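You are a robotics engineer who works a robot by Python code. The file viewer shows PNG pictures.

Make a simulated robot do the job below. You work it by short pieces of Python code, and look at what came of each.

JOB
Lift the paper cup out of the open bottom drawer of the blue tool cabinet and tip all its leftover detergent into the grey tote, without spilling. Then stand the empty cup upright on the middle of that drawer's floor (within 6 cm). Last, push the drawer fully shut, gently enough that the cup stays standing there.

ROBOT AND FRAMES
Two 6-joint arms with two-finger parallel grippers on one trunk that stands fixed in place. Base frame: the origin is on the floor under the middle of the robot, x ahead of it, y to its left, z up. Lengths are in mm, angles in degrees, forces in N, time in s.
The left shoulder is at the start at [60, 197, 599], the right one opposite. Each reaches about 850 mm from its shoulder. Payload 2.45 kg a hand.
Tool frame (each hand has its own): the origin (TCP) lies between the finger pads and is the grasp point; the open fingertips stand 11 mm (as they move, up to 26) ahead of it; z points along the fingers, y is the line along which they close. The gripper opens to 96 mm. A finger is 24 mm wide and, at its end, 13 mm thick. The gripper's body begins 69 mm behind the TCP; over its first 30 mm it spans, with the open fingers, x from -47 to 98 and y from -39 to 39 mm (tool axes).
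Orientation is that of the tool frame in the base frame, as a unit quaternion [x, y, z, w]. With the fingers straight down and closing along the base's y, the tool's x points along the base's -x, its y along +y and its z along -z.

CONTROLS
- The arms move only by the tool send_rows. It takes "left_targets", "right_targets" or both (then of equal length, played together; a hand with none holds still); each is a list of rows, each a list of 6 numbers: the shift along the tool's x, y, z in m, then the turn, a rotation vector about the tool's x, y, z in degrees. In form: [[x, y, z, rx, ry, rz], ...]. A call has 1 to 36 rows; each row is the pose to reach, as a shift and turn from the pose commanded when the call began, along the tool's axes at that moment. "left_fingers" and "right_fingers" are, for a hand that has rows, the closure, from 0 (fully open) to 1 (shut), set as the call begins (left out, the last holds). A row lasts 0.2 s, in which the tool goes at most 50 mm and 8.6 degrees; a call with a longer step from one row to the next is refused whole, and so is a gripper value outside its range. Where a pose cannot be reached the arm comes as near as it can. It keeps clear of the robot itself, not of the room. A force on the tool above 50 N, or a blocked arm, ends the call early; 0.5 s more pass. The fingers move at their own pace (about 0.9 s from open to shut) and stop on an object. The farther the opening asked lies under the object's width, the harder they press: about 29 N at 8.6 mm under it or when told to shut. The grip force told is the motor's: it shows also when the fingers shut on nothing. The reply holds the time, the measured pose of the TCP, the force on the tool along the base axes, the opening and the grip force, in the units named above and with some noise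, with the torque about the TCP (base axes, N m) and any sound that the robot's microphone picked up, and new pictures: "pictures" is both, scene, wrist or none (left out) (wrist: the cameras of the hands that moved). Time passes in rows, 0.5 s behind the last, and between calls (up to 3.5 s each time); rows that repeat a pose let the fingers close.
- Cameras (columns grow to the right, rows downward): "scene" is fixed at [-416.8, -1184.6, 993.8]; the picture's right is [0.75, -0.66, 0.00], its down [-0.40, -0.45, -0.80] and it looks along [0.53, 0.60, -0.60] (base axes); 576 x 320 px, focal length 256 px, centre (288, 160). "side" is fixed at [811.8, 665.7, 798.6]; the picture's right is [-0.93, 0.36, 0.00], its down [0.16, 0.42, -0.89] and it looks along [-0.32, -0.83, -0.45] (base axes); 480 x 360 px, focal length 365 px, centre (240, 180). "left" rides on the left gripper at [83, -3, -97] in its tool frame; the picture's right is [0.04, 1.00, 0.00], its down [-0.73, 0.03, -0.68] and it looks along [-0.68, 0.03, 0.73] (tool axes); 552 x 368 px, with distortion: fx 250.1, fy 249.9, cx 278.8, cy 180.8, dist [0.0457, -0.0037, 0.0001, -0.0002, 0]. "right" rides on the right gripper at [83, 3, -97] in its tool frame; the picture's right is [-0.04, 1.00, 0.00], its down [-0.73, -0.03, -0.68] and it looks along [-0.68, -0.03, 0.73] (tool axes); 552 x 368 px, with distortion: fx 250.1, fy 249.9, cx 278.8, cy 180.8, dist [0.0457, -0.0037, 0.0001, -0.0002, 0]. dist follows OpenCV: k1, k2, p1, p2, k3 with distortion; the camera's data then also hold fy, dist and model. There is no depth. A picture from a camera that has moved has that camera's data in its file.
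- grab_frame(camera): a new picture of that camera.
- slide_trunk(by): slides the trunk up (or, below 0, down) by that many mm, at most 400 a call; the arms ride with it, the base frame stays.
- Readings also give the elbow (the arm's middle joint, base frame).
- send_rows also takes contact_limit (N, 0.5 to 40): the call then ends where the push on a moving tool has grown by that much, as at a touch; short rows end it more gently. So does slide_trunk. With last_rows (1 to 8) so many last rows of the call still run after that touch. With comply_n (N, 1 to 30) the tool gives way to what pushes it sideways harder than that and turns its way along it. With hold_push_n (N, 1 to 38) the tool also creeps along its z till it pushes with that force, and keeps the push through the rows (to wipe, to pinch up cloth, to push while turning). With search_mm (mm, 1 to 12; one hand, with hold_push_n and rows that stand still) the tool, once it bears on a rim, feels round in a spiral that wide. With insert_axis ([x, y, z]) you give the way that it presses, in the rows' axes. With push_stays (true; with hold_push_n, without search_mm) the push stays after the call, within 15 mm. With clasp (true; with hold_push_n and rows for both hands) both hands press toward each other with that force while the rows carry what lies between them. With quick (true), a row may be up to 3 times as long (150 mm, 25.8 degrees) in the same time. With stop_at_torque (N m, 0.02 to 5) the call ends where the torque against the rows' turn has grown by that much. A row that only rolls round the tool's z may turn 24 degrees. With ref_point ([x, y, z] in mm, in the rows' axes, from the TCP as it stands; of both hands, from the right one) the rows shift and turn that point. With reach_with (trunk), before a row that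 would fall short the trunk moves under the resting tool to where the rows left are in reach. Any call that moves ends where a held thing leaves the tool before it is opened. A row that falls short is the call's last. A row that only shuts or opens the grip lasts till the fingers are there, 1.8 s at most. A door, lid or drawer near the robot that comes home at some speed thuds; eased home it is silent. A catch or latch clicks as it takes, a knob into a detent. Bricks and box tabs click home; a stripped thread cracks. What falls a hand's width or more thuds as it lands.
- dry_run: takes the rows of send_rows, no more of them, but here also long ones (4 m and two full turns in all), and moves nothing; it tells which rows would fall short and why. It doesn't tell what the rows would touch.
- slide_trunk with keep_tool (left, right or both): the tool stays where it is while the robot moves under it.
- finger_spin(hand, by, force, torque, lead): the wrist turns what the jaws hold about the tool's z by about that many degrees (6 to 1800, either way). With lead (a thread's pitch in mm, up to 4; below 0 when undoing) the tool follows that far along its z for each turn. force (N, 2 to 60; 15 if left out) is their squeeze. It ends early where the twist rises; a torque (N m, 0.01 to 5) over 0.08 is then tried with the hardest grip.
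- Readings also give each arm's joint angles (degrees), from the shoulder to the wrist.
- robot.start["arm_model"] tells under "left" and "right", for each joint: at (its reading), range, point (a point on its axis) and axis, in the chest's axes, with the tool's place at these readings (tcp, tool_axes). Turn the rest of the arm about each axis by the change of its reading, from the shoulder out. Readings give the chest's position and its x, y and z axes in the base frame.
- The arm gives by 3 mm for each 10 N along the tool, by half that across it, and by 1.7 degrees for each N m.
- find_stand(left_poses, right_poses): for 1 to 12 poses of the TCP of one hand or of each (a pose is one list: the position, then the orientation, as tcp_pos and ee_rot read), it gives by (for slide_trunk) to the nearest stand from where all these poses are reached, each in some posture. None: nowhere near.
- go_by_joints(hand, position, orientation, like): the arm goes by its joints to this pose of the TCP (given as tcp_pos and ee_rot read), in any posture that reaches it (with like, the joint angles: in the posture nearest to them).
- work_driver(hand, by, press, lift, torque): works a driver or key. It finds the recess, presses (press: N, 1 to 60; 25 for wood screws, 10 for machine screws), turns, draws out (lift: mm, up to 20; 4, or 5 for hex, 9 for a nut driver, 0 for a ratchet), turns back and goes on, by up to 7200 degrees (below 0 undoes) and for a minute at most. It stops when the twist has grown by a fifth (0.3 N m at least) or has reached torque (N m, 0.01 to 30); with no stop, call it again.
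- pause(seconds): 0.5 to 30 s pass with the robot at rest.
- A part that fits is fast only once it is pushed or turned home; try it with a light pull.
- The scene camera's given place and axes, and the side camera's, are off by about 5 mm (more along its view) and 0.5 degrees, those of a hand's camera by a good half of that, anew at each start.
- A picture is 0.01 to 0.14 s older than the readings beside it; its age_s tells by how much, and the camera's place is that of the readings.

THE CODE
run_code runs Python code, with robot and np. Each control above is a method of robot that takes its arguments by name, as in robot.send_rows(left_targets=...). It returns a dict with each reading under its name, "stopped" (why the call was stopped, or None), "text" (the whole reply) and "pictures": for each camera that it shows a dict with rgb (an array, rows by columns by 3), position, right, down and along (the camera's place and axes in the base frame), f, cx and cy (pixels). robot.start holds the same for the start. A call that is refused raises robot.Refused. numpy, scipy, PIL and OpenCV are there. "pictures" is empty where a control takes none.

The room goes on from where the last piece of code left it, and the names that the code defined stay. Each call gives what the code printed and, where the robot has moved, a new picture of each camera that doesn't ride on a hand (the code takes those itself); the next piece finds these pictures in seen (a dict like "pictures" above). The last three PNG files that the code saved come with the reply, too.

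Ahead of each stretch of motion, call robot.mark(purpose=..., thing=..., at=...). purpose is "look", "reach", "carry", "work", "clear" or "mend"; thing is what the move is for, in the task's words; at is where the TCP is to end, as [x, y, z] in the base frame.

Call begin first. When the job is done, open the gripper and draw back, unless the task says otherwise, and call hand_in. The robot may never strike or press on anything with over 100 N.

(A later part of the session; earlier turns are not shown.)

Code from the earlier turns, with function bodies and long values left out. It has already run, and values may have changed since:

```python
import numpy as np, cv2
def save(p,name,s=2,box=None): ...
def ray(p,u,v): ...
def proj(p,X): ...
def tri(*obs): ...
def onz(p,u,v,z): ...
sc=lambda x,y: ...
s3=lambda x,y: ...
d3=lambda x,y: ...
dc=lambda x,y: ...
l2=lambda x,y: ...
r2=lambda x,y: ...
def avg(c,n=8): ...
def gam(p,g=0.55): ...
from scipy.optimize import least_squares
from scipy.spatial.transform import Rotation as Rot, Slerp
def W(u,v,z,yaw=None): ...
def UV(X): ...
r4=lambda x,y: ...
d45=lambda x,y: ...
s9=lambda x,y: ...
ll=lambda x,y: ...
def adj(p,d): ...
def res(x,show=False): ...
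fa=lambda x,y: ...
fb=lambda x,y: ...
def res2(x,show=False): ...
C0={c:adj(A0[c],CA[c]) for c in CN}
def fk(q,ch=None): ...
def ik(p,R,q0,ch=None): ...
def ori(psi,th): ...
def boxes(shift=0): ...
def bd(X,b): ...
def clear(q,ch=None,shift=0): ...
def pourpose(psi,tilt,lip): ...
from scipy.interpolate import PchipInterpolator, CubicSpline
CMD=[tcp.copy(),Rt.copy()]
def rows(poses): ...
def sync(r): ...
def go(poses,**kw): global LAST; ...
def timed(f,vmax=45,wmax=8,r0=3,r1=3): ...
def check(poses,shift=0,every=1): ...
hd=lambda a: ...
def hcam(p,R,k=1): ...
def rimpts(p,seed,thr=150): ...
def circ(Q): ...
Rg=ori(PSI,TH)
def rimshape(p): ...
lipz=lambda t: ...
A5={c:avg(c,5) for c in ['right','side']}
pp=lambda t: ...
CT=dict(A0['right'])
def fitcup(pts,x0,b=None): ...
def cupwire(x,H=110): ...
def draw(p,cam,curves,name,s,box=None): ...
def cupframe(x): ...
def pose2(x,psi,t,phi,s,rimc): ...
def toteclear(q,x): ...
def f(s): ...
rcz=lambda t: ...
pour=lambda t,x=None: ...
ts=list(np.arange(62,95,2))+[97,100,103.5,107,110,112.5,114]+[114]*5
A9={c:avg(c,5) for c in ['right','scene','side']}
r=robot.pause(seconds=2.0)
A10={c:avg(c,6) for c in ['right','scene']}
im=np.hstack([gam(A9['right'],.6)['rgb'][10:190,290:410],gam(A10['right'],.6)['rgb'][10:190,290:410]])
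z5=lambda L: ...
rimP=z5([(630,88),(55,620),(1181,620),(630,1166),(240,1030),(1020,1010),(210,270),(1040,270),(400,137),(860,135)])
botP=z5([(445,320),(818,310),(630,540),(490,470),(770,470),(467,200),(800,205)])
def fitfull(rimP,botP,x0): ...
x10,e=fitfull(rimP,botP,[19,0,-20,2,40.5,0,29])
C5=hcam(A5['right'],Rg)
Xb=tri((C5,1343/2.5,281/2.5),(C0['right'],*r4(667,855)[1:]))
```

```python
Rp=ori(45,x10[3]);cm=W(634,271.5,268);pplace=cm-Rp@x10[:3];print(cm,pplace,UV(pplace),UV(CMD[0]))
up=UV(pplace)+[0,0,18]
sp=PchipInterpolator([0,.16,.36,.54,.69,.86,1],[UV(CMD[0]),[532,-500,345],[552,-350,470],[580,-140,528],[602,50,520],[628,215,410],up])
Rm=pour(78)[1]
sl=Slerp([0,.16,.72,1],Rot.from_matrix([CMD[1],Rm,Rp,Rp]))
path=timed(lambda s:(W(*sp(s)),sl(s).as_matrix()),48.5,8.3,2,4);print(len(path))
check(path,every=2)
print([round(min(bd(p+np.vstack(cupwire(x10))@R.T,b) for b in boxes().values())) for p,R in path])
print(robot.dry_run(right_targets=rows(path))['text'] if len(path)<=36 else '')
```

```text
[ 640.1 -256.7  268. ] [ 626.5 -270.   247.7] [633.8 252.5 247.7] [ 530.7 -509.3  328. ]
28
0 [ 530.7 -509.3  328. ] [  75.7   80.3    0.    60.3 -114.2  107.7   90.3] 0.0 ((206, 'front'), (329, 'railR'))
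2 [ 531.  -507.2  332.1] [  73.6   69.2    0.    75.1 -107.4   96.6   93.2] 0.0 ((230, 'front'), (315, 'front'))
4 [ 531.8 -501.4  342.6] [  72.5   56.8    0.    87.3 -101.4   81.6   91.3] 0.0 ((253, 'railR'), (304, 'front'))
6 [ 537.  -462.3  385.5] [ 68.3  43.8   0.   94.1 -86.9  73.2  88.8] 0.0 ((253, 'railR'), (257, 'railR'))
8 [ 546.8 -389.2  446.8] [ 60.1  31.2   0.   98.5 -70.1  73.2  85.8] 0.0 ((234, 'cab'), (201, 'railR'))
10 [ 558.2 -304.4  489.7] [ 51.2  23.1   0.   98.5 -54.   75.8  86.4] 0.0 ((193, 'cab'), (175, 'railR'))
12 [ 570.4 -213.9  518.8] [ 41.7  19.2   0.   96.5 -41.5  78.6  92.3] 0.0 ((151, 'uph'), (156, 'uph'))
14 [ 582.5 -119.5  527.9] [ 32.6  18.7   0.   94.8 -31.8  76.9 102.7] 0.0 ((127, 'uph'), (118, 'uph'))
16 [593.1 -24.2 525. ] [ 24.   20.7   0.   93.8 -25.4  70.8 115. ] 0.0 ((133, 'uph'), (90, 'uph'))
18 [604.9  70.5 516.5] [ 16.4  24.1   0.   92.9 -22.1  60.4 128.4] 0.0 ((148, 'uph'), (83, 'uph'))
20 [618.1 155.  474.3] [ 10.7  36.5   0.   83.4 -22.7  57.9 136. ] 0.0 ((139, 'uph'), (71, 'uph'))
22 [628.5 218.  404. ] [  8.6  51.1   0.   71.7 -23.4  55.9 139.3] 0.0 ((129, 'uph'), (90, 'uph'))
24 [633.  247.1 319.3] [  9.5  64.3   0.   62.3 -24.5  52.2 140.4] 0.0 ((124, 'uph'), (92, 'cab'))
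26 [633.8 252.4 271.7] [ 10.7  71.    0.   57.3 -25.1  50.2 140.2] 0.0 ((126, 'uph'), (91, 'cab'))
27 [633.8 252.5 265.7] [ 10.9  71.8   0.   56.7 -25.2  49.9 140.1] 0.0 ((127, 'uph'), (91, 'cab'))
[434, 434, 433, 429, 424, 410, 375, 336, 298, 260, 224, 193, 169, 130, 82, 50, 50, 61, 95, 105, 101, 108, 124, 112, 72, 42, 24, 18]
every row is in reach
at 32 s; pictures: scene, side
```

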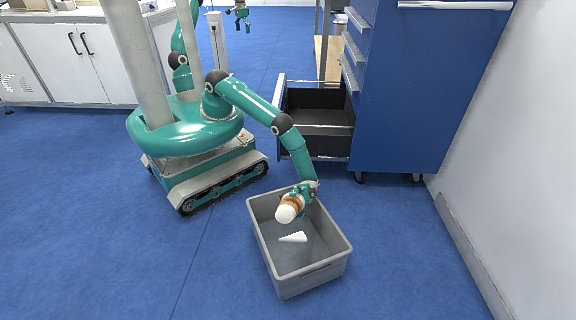

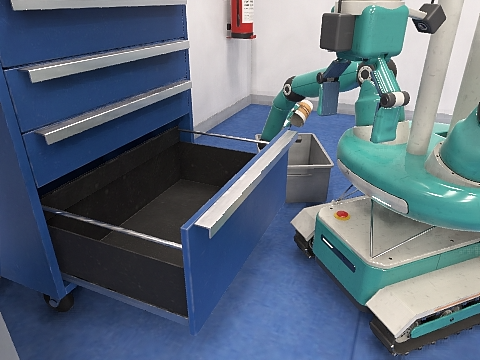

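```python
robot.mark(purpose='carry',thing='empty paper cup',at=[float(x) for x in pplace])
r=go(path)
A11={c:avg(c,5) for c in ['right','scene','side']}
draw(gam(A11['right'],.8),CT,cupwire(x10,106),'a.png',2.5);save(gam(A11['scene'],.7),'b.png',8,(255,55,385,190));save(gam(A11['side'],.7),'c.png',4,(0,60,310,345))
```

```text
time_s: 38.0
right_tcp_pos: [626.1, -270.1, 264.2]
right_ee_rot: [0.924, 0.383, 0.007, -0.002]
right_wrist_force: [0.0, 0.6, -0.9]
right_torque: [0.0, 0.02, 0.0]
right_width: 74.4
right_gripper_force: 4.1
right_joint angles: [11.0, 71.9, 0.0, 56.5, -25.2, 49.9, 139.9]
right_elbow: [382.9, -281.3, 643.0]
right joints allow a turn about the tool's z of: [30.0, -310.0]
trunk travel left (down, up): [-74.0, 516.0]
chest position: [0.8, 0.0, 597.2]
chest axes: [[1.0, 0.0, -0.0008], [0.0, 1.0, 0.0], [0.0008, 0.0, 1.0]]
err [-0.4 -0.1 -1.5] [-0.  -0.1  0. ]
at 38 s; pictures: scene, side, a.png, b.png, c.png
```

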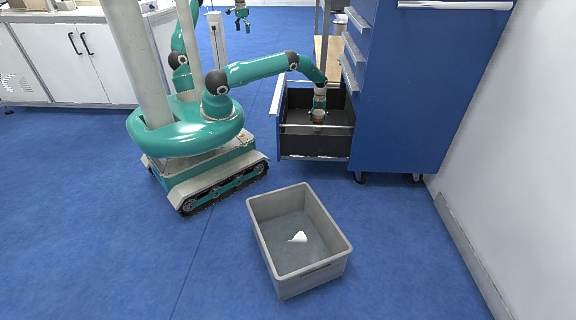

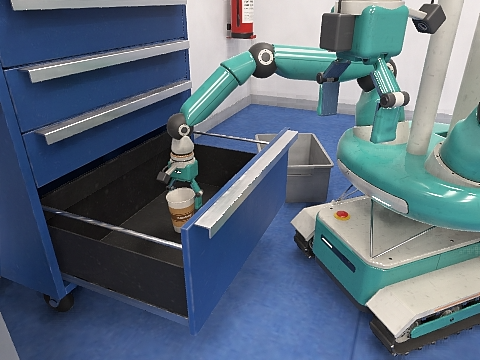

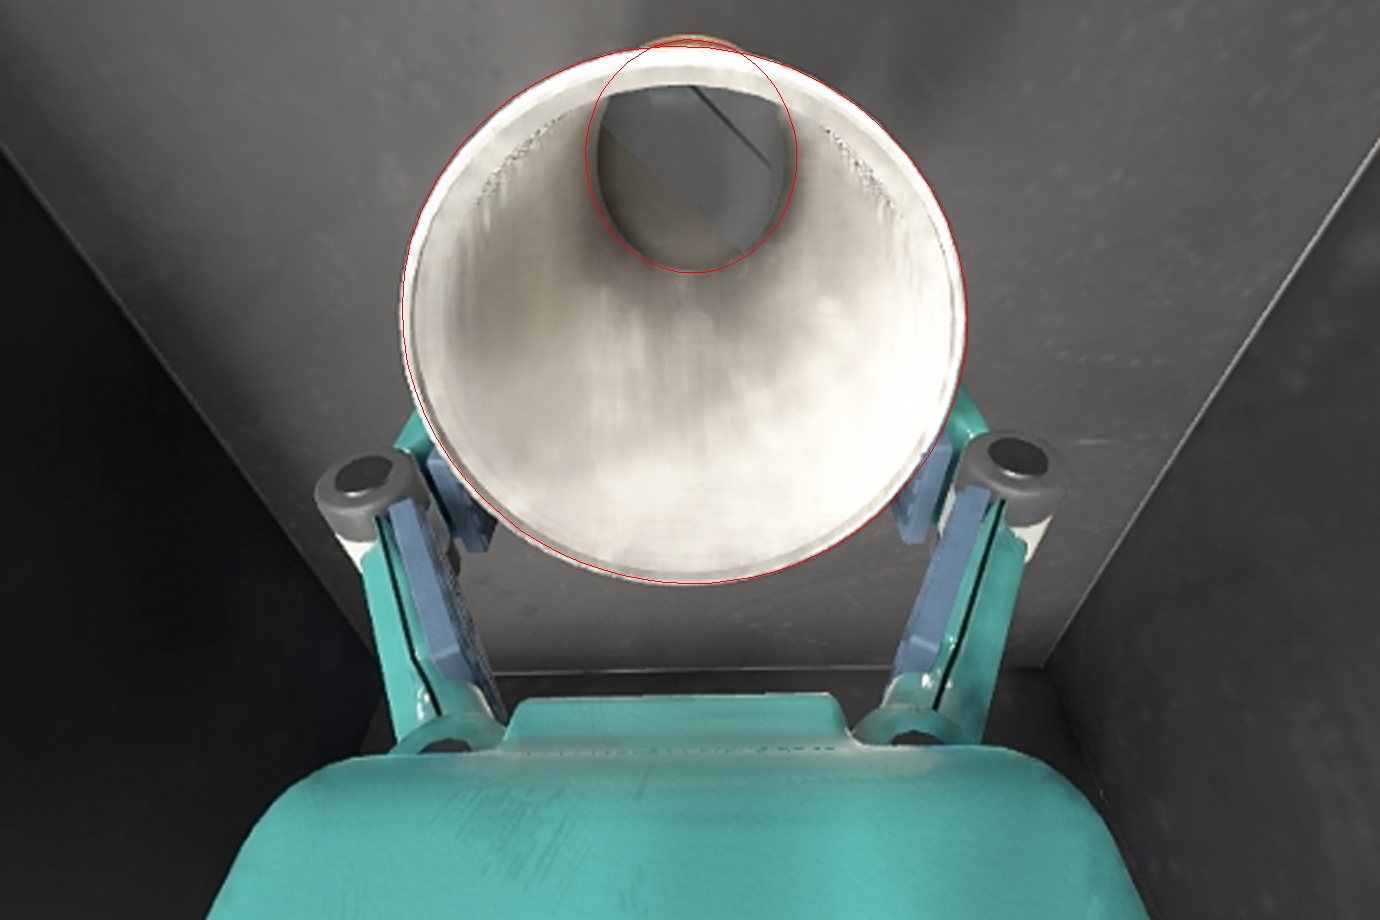

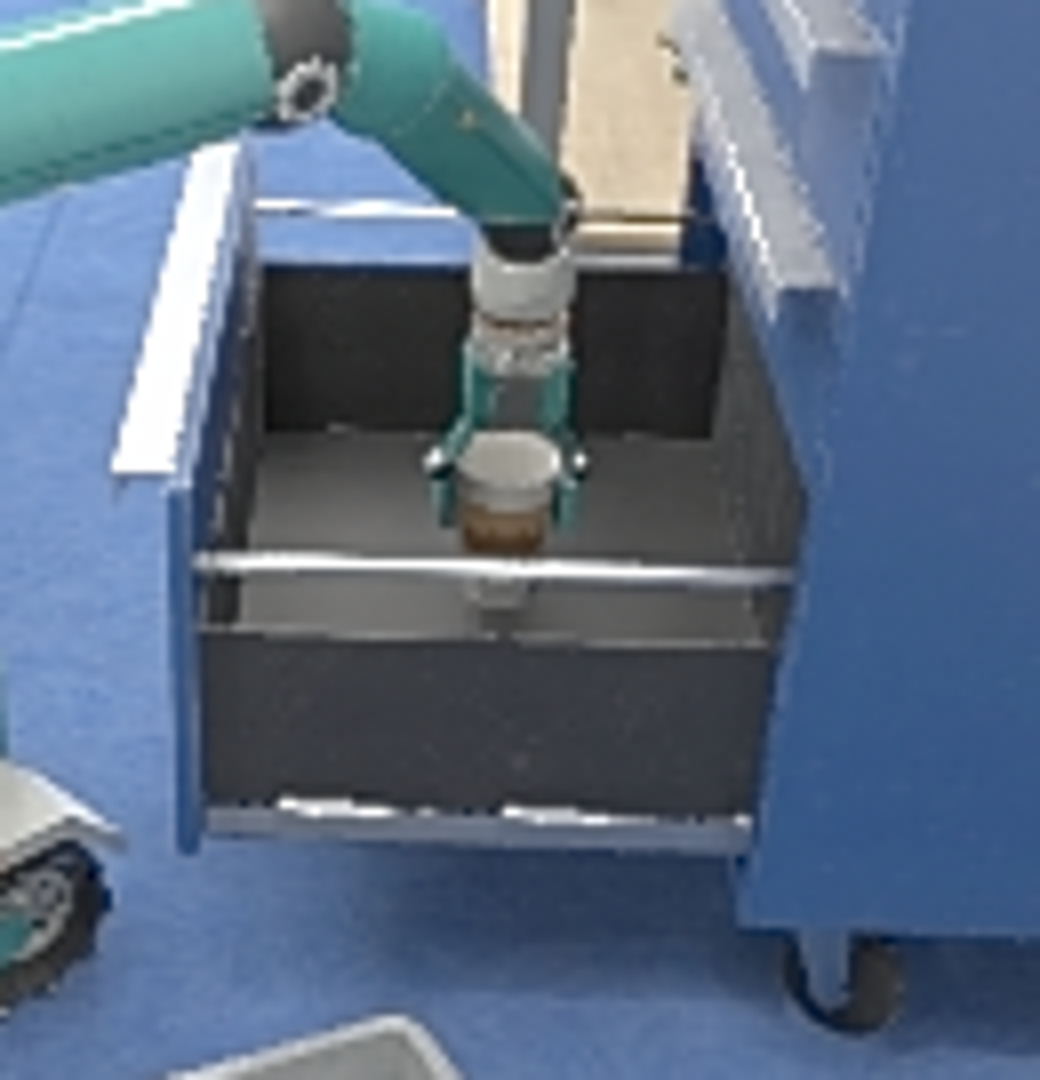

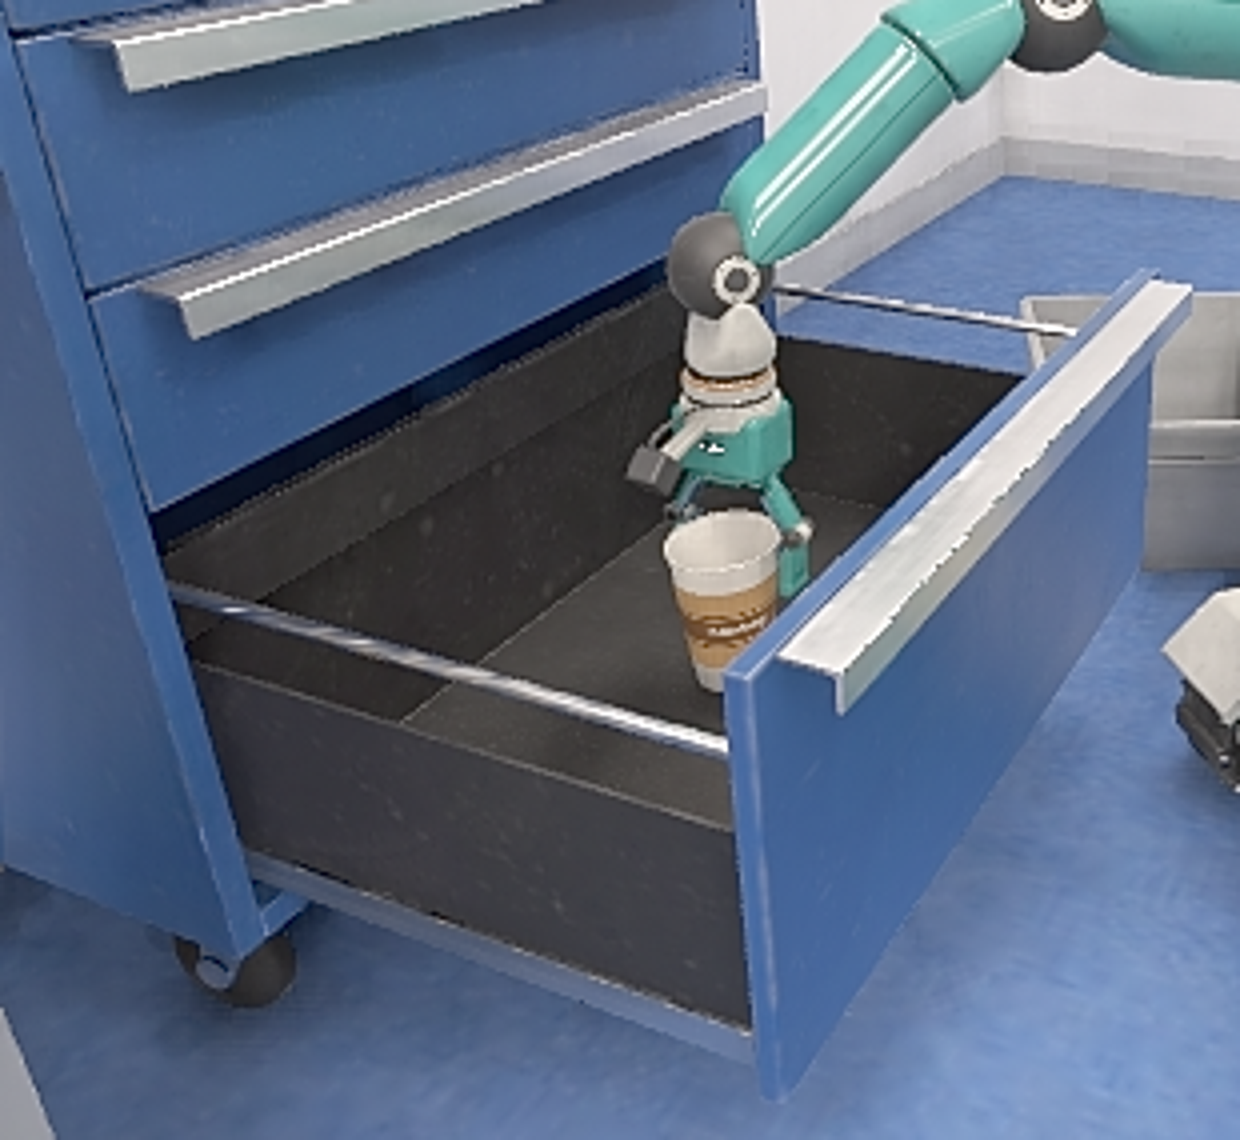

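```python
C11=hcam(A11['right'],Rp)
print([UV(onz(C11,x/2.5,y/2.5,157)) for x,y in [(1043,666),(1378,140),(2,145),(370,645),(500,674)]])
p0=CMD[0].copy()
r=go([(p0-[0,0,d],Rp) for d in [4,8,11.5,14,16,17.5,19]],contact_limit=2.5)
A12={c:avg(c,5) for c in ['right']}
draw(gam(A12['right'],.8),CT,cupwire(x10,106),'a.png',2.5)
```

```text
[array([836.1, -39.4, 157. ]), array([833.1, 260.7, 157. ]), array([429.2, 273.6, 157. ]), array([430.1,  -0.9, 157. ]), array([497.7, -38.5, 157. ])]
time_s: 39.8
right_tcp_pos: [627.2, -270.7, 248.1]
right_ee_rot: [0.924, 0.383, 0.007, -0.002]
right_wrist_force: [-0.3, 0.1, 0.8]
right_torque: [0.01, -0.01, 0.01]
right_width: 74.4
right_gripper_force: 4.2
right_joint angles: [11.4, 73.8, 0.0, 55.1, -25.4, 49.2, 139.8]
right_elbow: [384.4, -280.4, 633.4]
right joints allow a turn about the tool's z of: [30.0, -310.0]
trunk travel left (down, up): [-74.0, 516.0]
chest position: [0.8, 0.0, 597.2]
chest axes: [[1.0, 0.0, -0.0008], [0.0, 1.0, 0.0], [0.0008, 0.0, 1.0]]
stopped in row 7 (right hand): the force on the tool changed by as much as was asked; the commanded pose now lies on the row's line, as far along as the tool got
at 40 s; pictures: scene, side, a.png
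```

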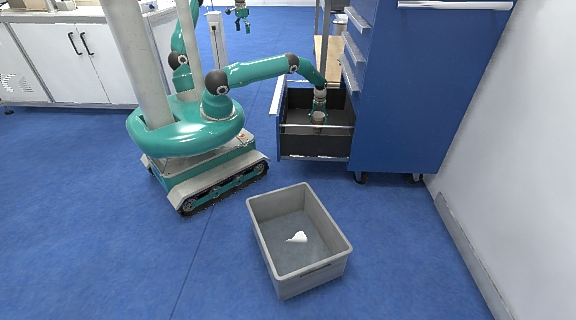

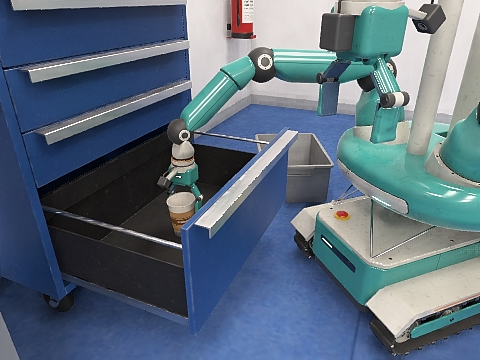

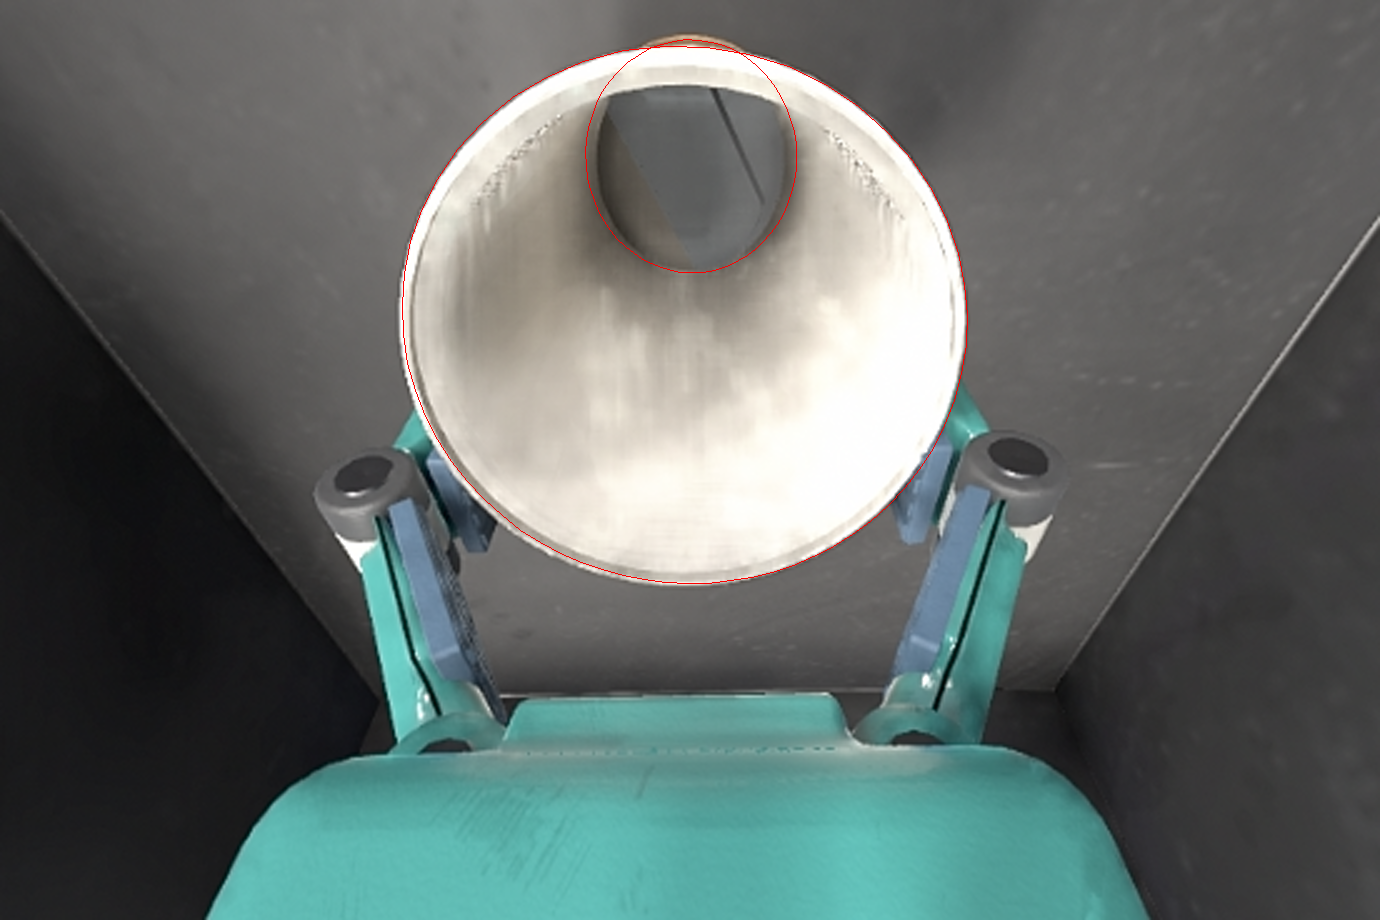

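```python
CMD[0]=np.array([pplace[0],pplace[1],248.1]);CMD[1]=Rp.copy()
p0=CMD[0].copy()
path=[(p0,Rp)]*4+[(p0+W(*d),Rp) for d in [(0,-8,1),(0,-22,10),(0,-33,35),(-2,-38,75),(-12,-38,110)]]
robot.mark(purpose='clear',thing='empty paper cup',at=[float(x) for x in path[-1][0]])
r=go(path,right_fingers=0)
A13={c:avg(c,5) for c in ['right','side','scene']}
save(gam(A13['right'],.8),'a.png',2);save(gam(A13['scene'],.7),'b.png',8,(255,55,385,190));save(gam(A13['side'],.7),'c.png',8,(120,110,250,260))
Rpush=Rot.from_rotvec(-np.radians(45)*W(0,1,0)).as_matrix()@ori(45,0);print(UV(Rpush.T))
sp=PchipInterpolator([0,.3,.55,.8,1],[UV(CMD[0]),[560,225,470],[450,238,505],[350,247,475],[335,250,416]])
sl=Slerp([0,.15,1],Rot.from_matrix([Rp,Rp,Rpush]))
path=timed(lambda s:(W(*sp(s)),sl(s).as_matrix()),47,8,2,3)
check(path+[(W(u,250,416),Rpush) for u in (350,)])
for u in (450,550,650,730):
    q,e=ik(W(u,250,416),Rpush,[0,30,0,100,-70,50,150]);print(u,q,round(e,1),clear(q,shift=u-356))
print(robot.dry_run(right_targets=rows(path+[(W(u,250,416),Rpush) for u in range(360,750,40)]))['text'])
```

```text
time_s: 42.7
right_tcp_pos: [591.9, -287.7, 358.4]
right_ee_rot: [0.924, 0.383, 0.007, -0.002]
right_wrist_force: [-0.4, 0.8, -0.7]
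right_torque: [0.03, 0.01, 0.0]
right_width: 95.8
right_gripper_force: 0.0
right_joint angles: [10.0, 54.2, 0.0, 74.5, -25.4, 49.8, 141.0]
right_elbow: [345.5, -303.1, 739.9]
right joints allow a turn about the tool's z of: [30.0, -310.0]
trunk travel left (down, up): [-74.0, 516.0]
chest position: [0.7, 0.0, 597.2]
chest axes: [[1.0, 0.0, -0.0007], [0.0, 1.0, 0.0], [0.0007, 0.0, 1.0]]
err [0.7 0.7 0.3] [-0.  -0.1  0. ]
[[-0.   1.  -0. ]
 [ 0.7  0.   0.7]
 [ 0.7  0.  -0.7]]
0 [619.8 215.  369. ] [  9.6  53.1   0.   75.2 -25.1  50.6 141.2] 0.0 ((137, 'uph'), (99, 'uph'))
1 [610.2 217.1 401. ] [  7.7  49.2   0.   77.3 -24.4  52.8 142. ] 0.0 ((147, 'uph'), (108, 'uph'))
2 [589.2 220.6 440. ] [  4.   43.1   0.   83.3 -26.4  53.  146.7] 0.0 ((173, 'uph'), (89, 'front'))
3 [558.2 225.3 471.3] [ -1.8  36.5   0.   93.4 -34.5  49.5 158.3] 0.0 ((212, 'front'), (66, 'front'))
4 [518.4 230.4 490.6] [ -8.4  31.9   0.  102.6 -42.8  47.7 171.7] 0.0 ((208, 'front'), (47, 'front'))
5 [475.8 235.3 502.4] [-12.8  29.1   0.  105.2 -41.9  49.7 172. ] 31.4 ((222, 'front'), (62, 'front'))
6 [431.6 239.7 503.8] [-17.   27.5   0.  107.5 -41.3  51.1 172. ] 68.4 ((233, 'front'), (76, 'handle'))
7 [388.2 243.4 494.7] [-20.8  27.3   0.  109.4 -40.6  51.7 172. ] 106.1 ((236, 'front'), (80, 'handle'))
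8 [350.3 246.9 475.5] [-24.2  29.1   0.  109.8 -41.   52.2 172. ] 149.3 ((232, 'handle'), (81, 'handle'))
9 [338.2 249.1 445.5] [-24.8  33.4   0.  107.8 -43.4  52.3 172. ] 186.1 ((214, 'handle'), (64, 'handle'))
10 [335.2 249.9 423.4] [-24.7  37.    0.  105.7 -44.9  52.4 172. ] 206.4 ((197, 'handle'), (49, 'handle'))
11 [335. 250. 416.] [-24.6  38.4   0.  104.8 -45.5  52.5 172. ] 212.6 ((191, 'handle'), (43, 'handle'))
12 [350. 250. 416.] [-23.   38.5   0.  104.2 -46.7  52.1 172. ] 207.2 ((189, 'front'), (34, 'handle'))
450 [-13.7  41.    0.   97.7 -54.3  50.1 172. ] 169.4 ((173, 'handle'), (21, 'handle'))
550 [ -6.1  46.2   0.   87.6 -61.1  48.5 172. ] 128.9 ((156, 'handle'), (19, 'front'))
650 [  0.3  53.    0.   75.1 -67.   46.4 172. ] 84.9 ((141, 'uph'), (6, 'handle'))
730 [  4.8  59.1   0.   63.8 -71.3  44.  172. ] 46.1 ((88, 'uph'), (0, 'cab'))
right hand would fall short: row 6, 7, 8, 9, 10, 11, 12, 13, 14, 15, 16, 17, 18, 19, 20, 21, 22 (row 6: joint 6 at its end (1 is at the shoulder); short by 38.0 mm and 4.0 degrees; another posture of the arm reaches the last pose; with reach_with the robot looks for a place from which the rows are in reach)
at 43 s; pictures: scene, side, a.png, b.png, c.png
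```

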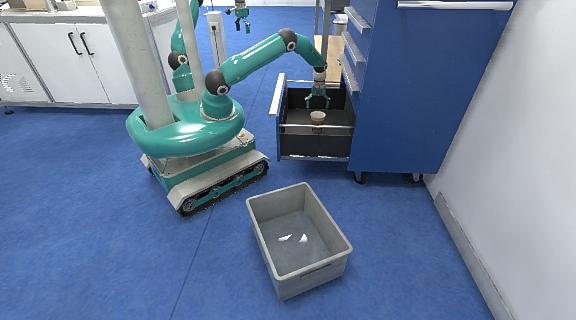

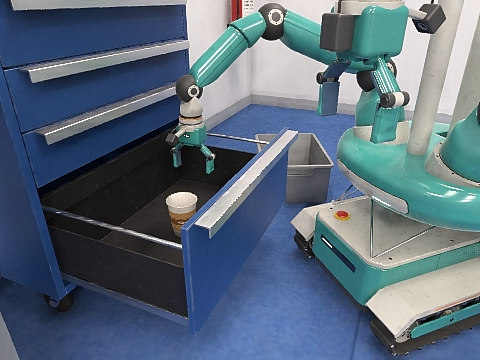

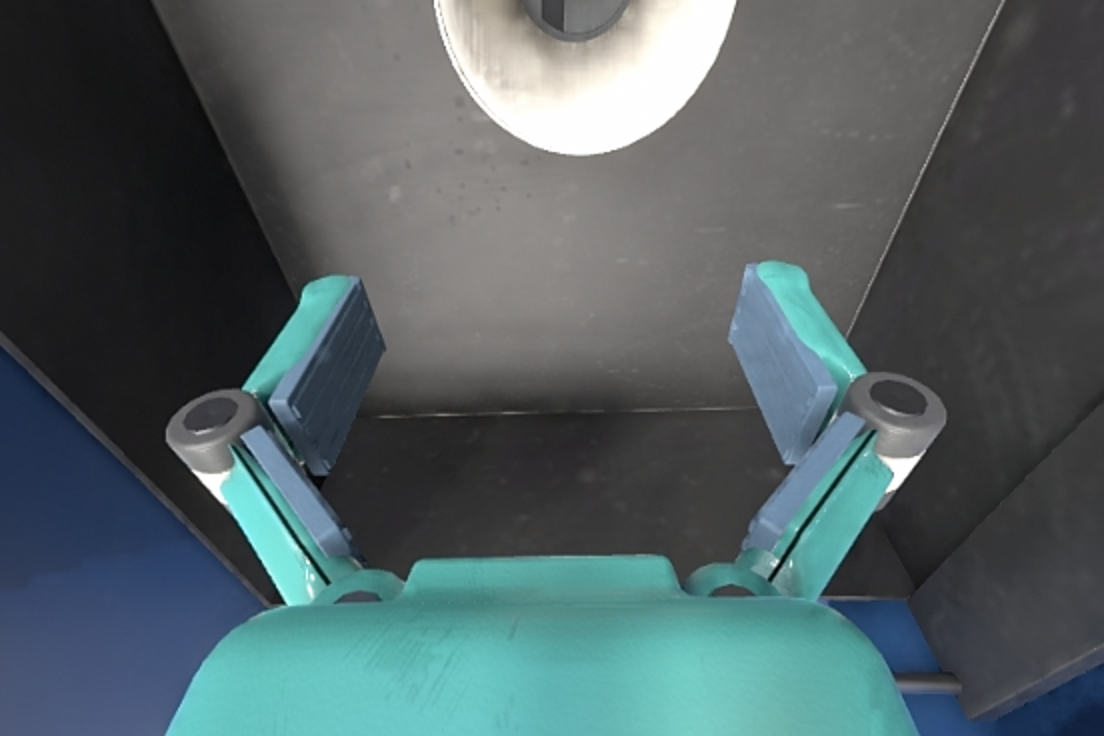

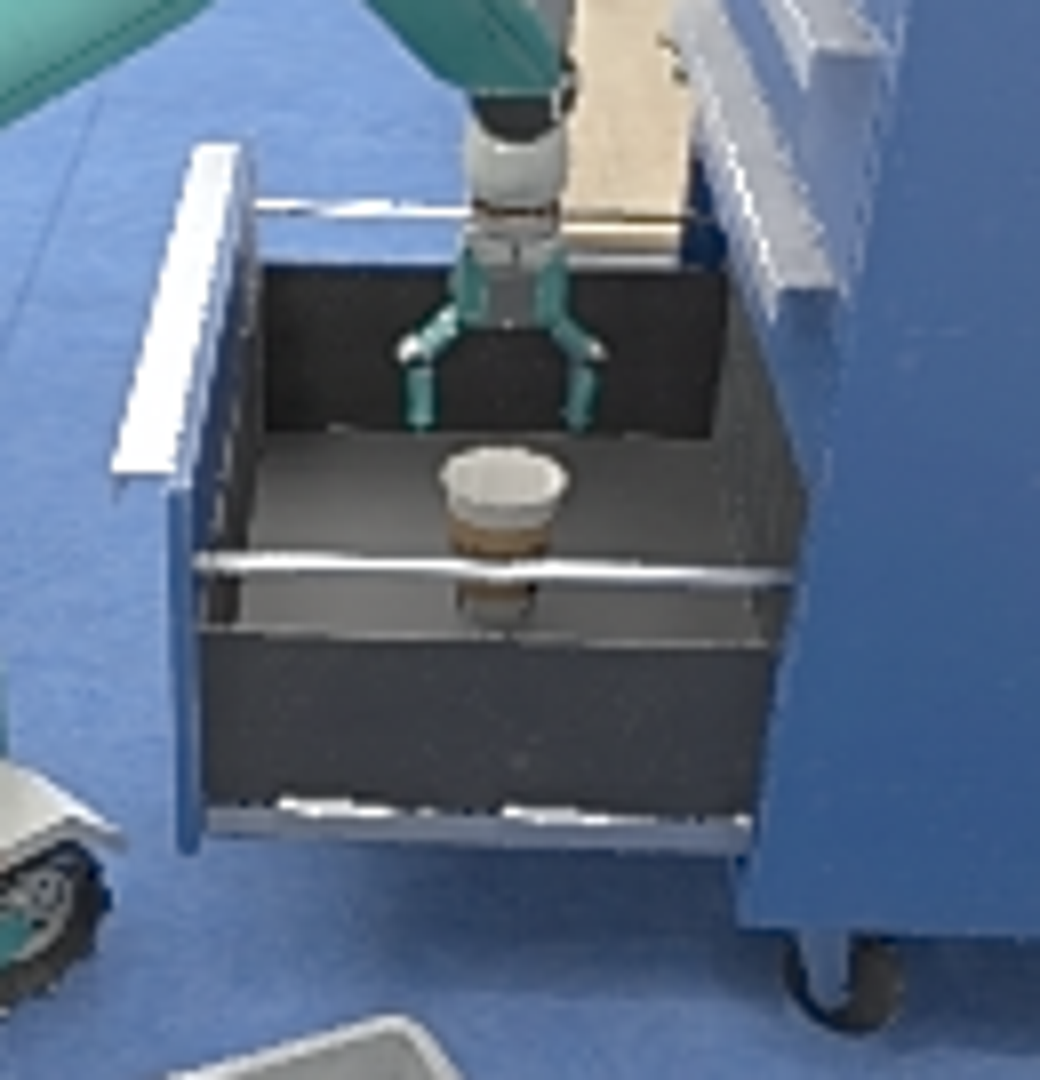

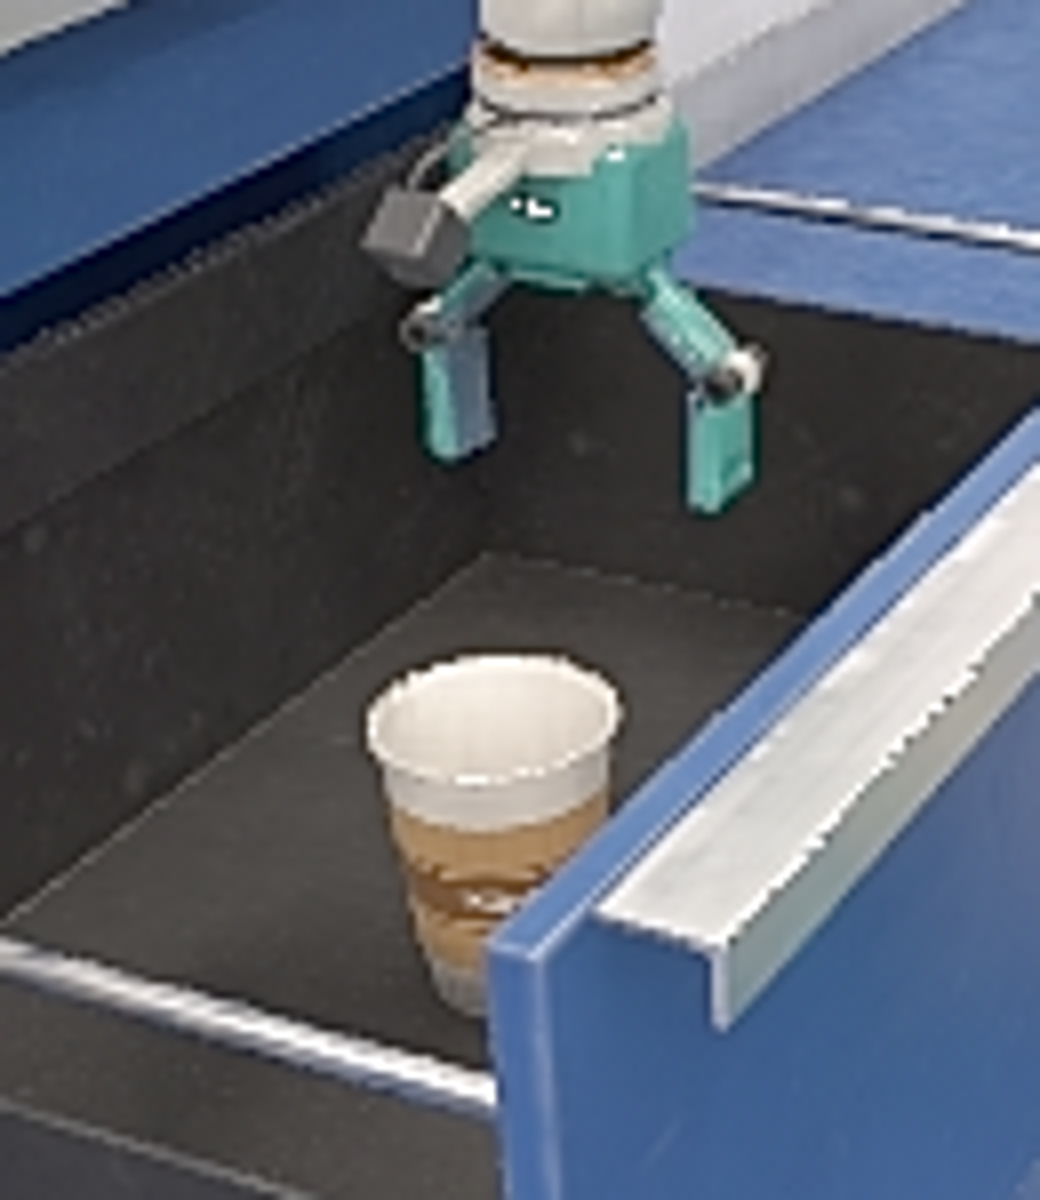

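```python
C13=hcam(A13['right'],Rp);pt=rimpts(A13['right'],None,190);pt=pt[(pt[:,1]>3)]
c,e=circ(np.array([onz(C13,u,v,268) for u,v in [(217,2),(368,2),(290,77.5),(235,48),(346,51)]]));print('cup',UV([c[0],c[1],268]),c[2],e)
print(UV(tri((C0['side'],120+495/8,110+720/8),(C0['scene'],255+505/8,55+478/8))[0]))
Rpush=ori(-45,45)@Rot.from_euler('z',180,degrees=True).as_matrix();VP=220
sp=PchipInterpolator([0,.3,.55,.8,1],[UV(CMD[0]),[560,216,470],[450,218,500],[352,220,472],[338,VP,417]])
sl=Slerp([0,1],Rot.from_matrix([Rp,Rpush]))
path=timed(lambda s:(W(*sp(s)),sl(s).as_matrix()),47,8.2,2,3)
check(path)
for u in (450,550,650,730):
    q,e=ik(W(u,VP,417),Rpush,[0,30,0,100,-70,50,100]);print(u,q,round(e,1),clear(q,shift=u-356))
print(robot.dry_run(right_targets=rows(path+[(W(u,VP,417),Rpush) for u in range(360,770,40)]))['text'])
```

```text
cup [631.5 269.7 268. ] 46.23611038964875 0.49457145368991273
[638.1 274.1 266.5]
0 [620.  214.5 368.2] [  9.3  53.2   0.   75.5 -26.5  50.5 140.8] 0.0 ((139, 'uph'), (100, 'uph'))
1 [612.  214.8 396.9] [  6.6  49.6   0.   78.4 -29.8  52.4 140. ] 0.0 ((152, 'uph'), (108, 'front'))
2 [596.4 215.2 430.3] [  2.7  45.1   0.   83.  -34.4  54.3 139.4] 0.0 ((175, 'uph'), (95, 'front'))
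3 [576.6 215.6 456.4] [ -1.3  41.2   0.   88.2 -39.   55.6 139.4] 0.0 ((203, 'uph'), (79, 'front'))
4 [553.8 216.1 473.6] [ -5.4  38.1   0.   93.8 -43.8  56.2 140.1] 0.0 ((204, 'front'), (64, 'front'))
5 [521.  216.7 487. ] [-10.5  35.1   0.  100.7 -48.6  56.6 142.4] 0.0 ((199, 'front'), (49, 'front'))
6 [482.1 217.4 496.8] [-16.6  32.8   0.  107.7 -52.8  57.4 145.6] 0.0 ((200, 'front'), (48, 'front'))
7 [445.8 218.1 499.9] [-22.6  32.    0.  113.7 -56.6  58.3 148.6] 0.0 ((201, 'handle'), (53, 'handle'))
8 [408.2 218.9 495.1] [-28.9  32.9   0.  119.2 -60.   58.9 152.5] 0.0 ((197, 'handle'), (50, 'handle'))
9 [372.7 219.7 484.7] [-35.1  35.3   0.  123.6 -63.1  59.2 156.4] 0.0 ((196, 'handle'), (50, 'handle'))
10 [352. 220. 472.] [-39.2  38.4   0.  126.7 -67.1  59.3 158.9] 0.0 ((195, 'handle'), (44, 'handle'))
11 [343.7 220.  454.7] [-41.1  42.2   0.  129.3 -73.   59.3 161.4] 0.0 ((187, 'handle'), (37, 'handle'))
12 [339.2 220.  434.9] [-42.   46.5   0.  131.3 -79.1  59.5 164.5] 0.0 ((178, 'handle'), (27, 'handle'))
13 [338.1 220.  421.6] [-42.2  49.4   0.  132.3 -83.2  59.9 166.5] 0.0 ((171, 'handle'), (25, 'handle'))
14 [338. 220. 417.] [-42.1  50.4   0.  132.6 -84.6  60.1 167.2] 0.0 ((169, 'handle'), (26, 'handle'))
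450 [-22.9  46.    0.  128.4 -99.   59.4 157.5] 0.0 ((154, 'handle'), (8, 'handle'))
550 [  -9.3   44.7    0.   118.3 -105.4   54.4  144.8] 0.0 ((154, 'handle'), (8, 'handle'))
650 [   0.7   46.9    0.   102.6 -104.9   46.9  129.5] 0.0 ((154, 'handle'), (8, 'handle'))
730 [  6.7  51.6   0.   85.7 -98.   41.  113.3] 0.0 ((123, 'uph'), (8, 'handle'))
right hand would fall short: row 13, 14, 15 (row 13: the arm would meet the robot's body; short by 5.0 mm and 2.0 degrees; another posture of the arm reaches the last pose; with reach_with the robot looks for a place from which the rows are in reach)
at 43 s; pictures: scene, side
```

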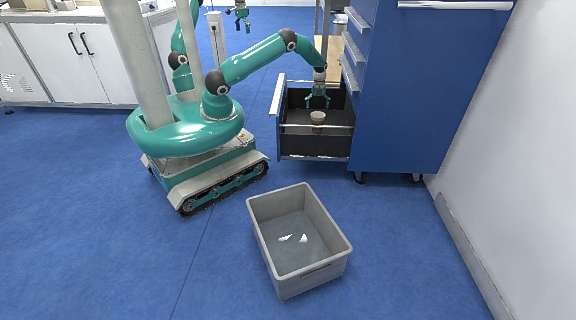

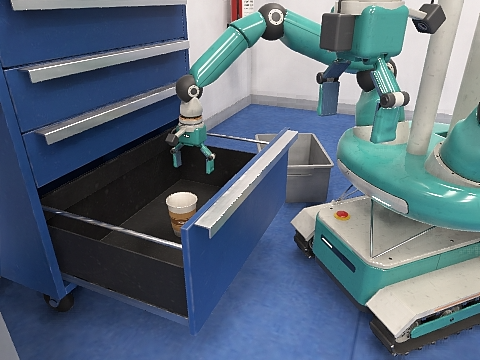

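```python
Rz180=Rot.from_euler('z',180,degrees=True).as_matrix();TIP=np.array([-12,0,26.])
def pushpose(u):
    R=ori(-45,float(np.interp(u,[400,700],[22,40])))@Rz180
    return W(u,VP,407)-R@TIP,R
pa,Ra=pushpose(362)
sp=PchipInterpolator([0,.3,.55,.8,1],[UV(CMD[0]),[560,216,470],[450,218,500],[356,220,478],UV(pa)])
sl=Slerp([0,1],Rot.from_matrix([Rp,Ra]))
path=timed(lambda s:(W(*sp(s)),sl(s).as_matrix()),47,8.2,2,3)
check(path,every=2)
print(robot.dry_run(right_targets=rows(path+[pushpose(u) for u in range(385,780,30)]))['text'])
```

```text
0 [619.8 214.5 369.1] [  9.4  53.1   0.   75.4 -25.8  50.6 140. ] 0.0 ((138, 'uph'), (99, 'uph'))
2 [593.2 215.3 435.4] [  3.7  44.1   0.   82.6 -29.5  54.4 133.3] 0.0 ((172, 'uph'), (91, 'front'))
4 [543.6 216.3 478.5] [ -3.5  36.1   0.   93.6 -34.7  54.8 128.7] 0.0 ((213, 'front'), (61, 'front'))
6 [462.1 217.8 499.4] [-14.3  29.4   0.  108.2 -40.6  53.  130. ] 0.0 ((210, 'front'), (59, 'front'))
8 [385.5 219.4 491. ] [-25.4  28.5   0.  119.7 -46.8  49.9 133.4] 0.0 ((205, 'handle'), (57, 'handle'))
10 [348.3 220.  465. ] [-31.3  31.7   0.  126.5 -56.   45.8 134.7] 0.0 ((191, 'handle'), (42, 'handle'))
12 [341.2 220.  431.4] [-31.7  36.7   0.  130.1 -67.5  42.  138.2] 0.0 ((166, 'handle'), (23, 'handle'))
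13 [341.1 220.  426.6] [-31.6  37.4   0.  130.5 -69.3  41.6 138.9] 0.0 ((162, 'handle'), (24, 'handle'))
every row is in reach
at 43 s; pictures: scene, side
```

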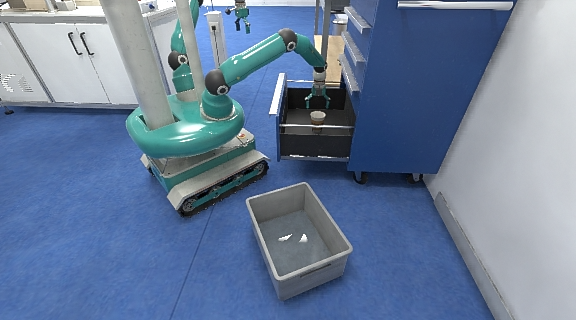

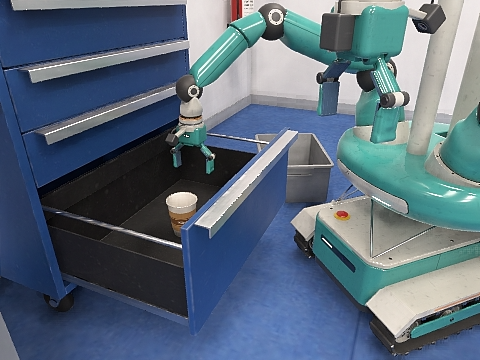

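```python
robot.mark(purpose='reach',thing='bottom drawer',at=[float(x) for x in pa])
r=go(path,right_fingers=0.85)
A14={c:avg(c,4) for c in ['right','side','scene']}
save(gam(A14['right'],.8),'a.png',2);save(gam(A14['scene'],.7),'b.png',7,(235,45,385,190));save(gam(A14['side'],.7),'c.png',5,(140,50,360,270))
```

```text
time_s: 45.8
right_tcp_pos: [396.4, -85.6, 426.8]
right_ee_rot: [0.373, 0.908, -0.073, 0.176]
right_wrist_force: [0.4, 0.0, -0.2]
right_torque: [-0.04, 0.03, 0.0]
right_width: 13.6
right_gripper_force: 0.1
right_joint angles: [-31.7, 37.0, 0.0, 130.6, -69.1, 41.6, 138.3]
right_elbow: [257.3, -168.4, 872.2]
right joints allow a turn about the tool's z of: [30.0, -310.0]
trunk travel left (down, up): [-74.0, 516.0]
chest position: [0.7, 0.0, 597.2]
chest axes: [[1.0, 0.0, -0.0006], [0.0, 1.0, 0.0], [0.0006, 0.0, 1.0]]
err [-0.3  0.3  0.2] [-0.   0.1  0.3]
at 46 s; pictures: scene, side, a.png, b.png, c.png
```

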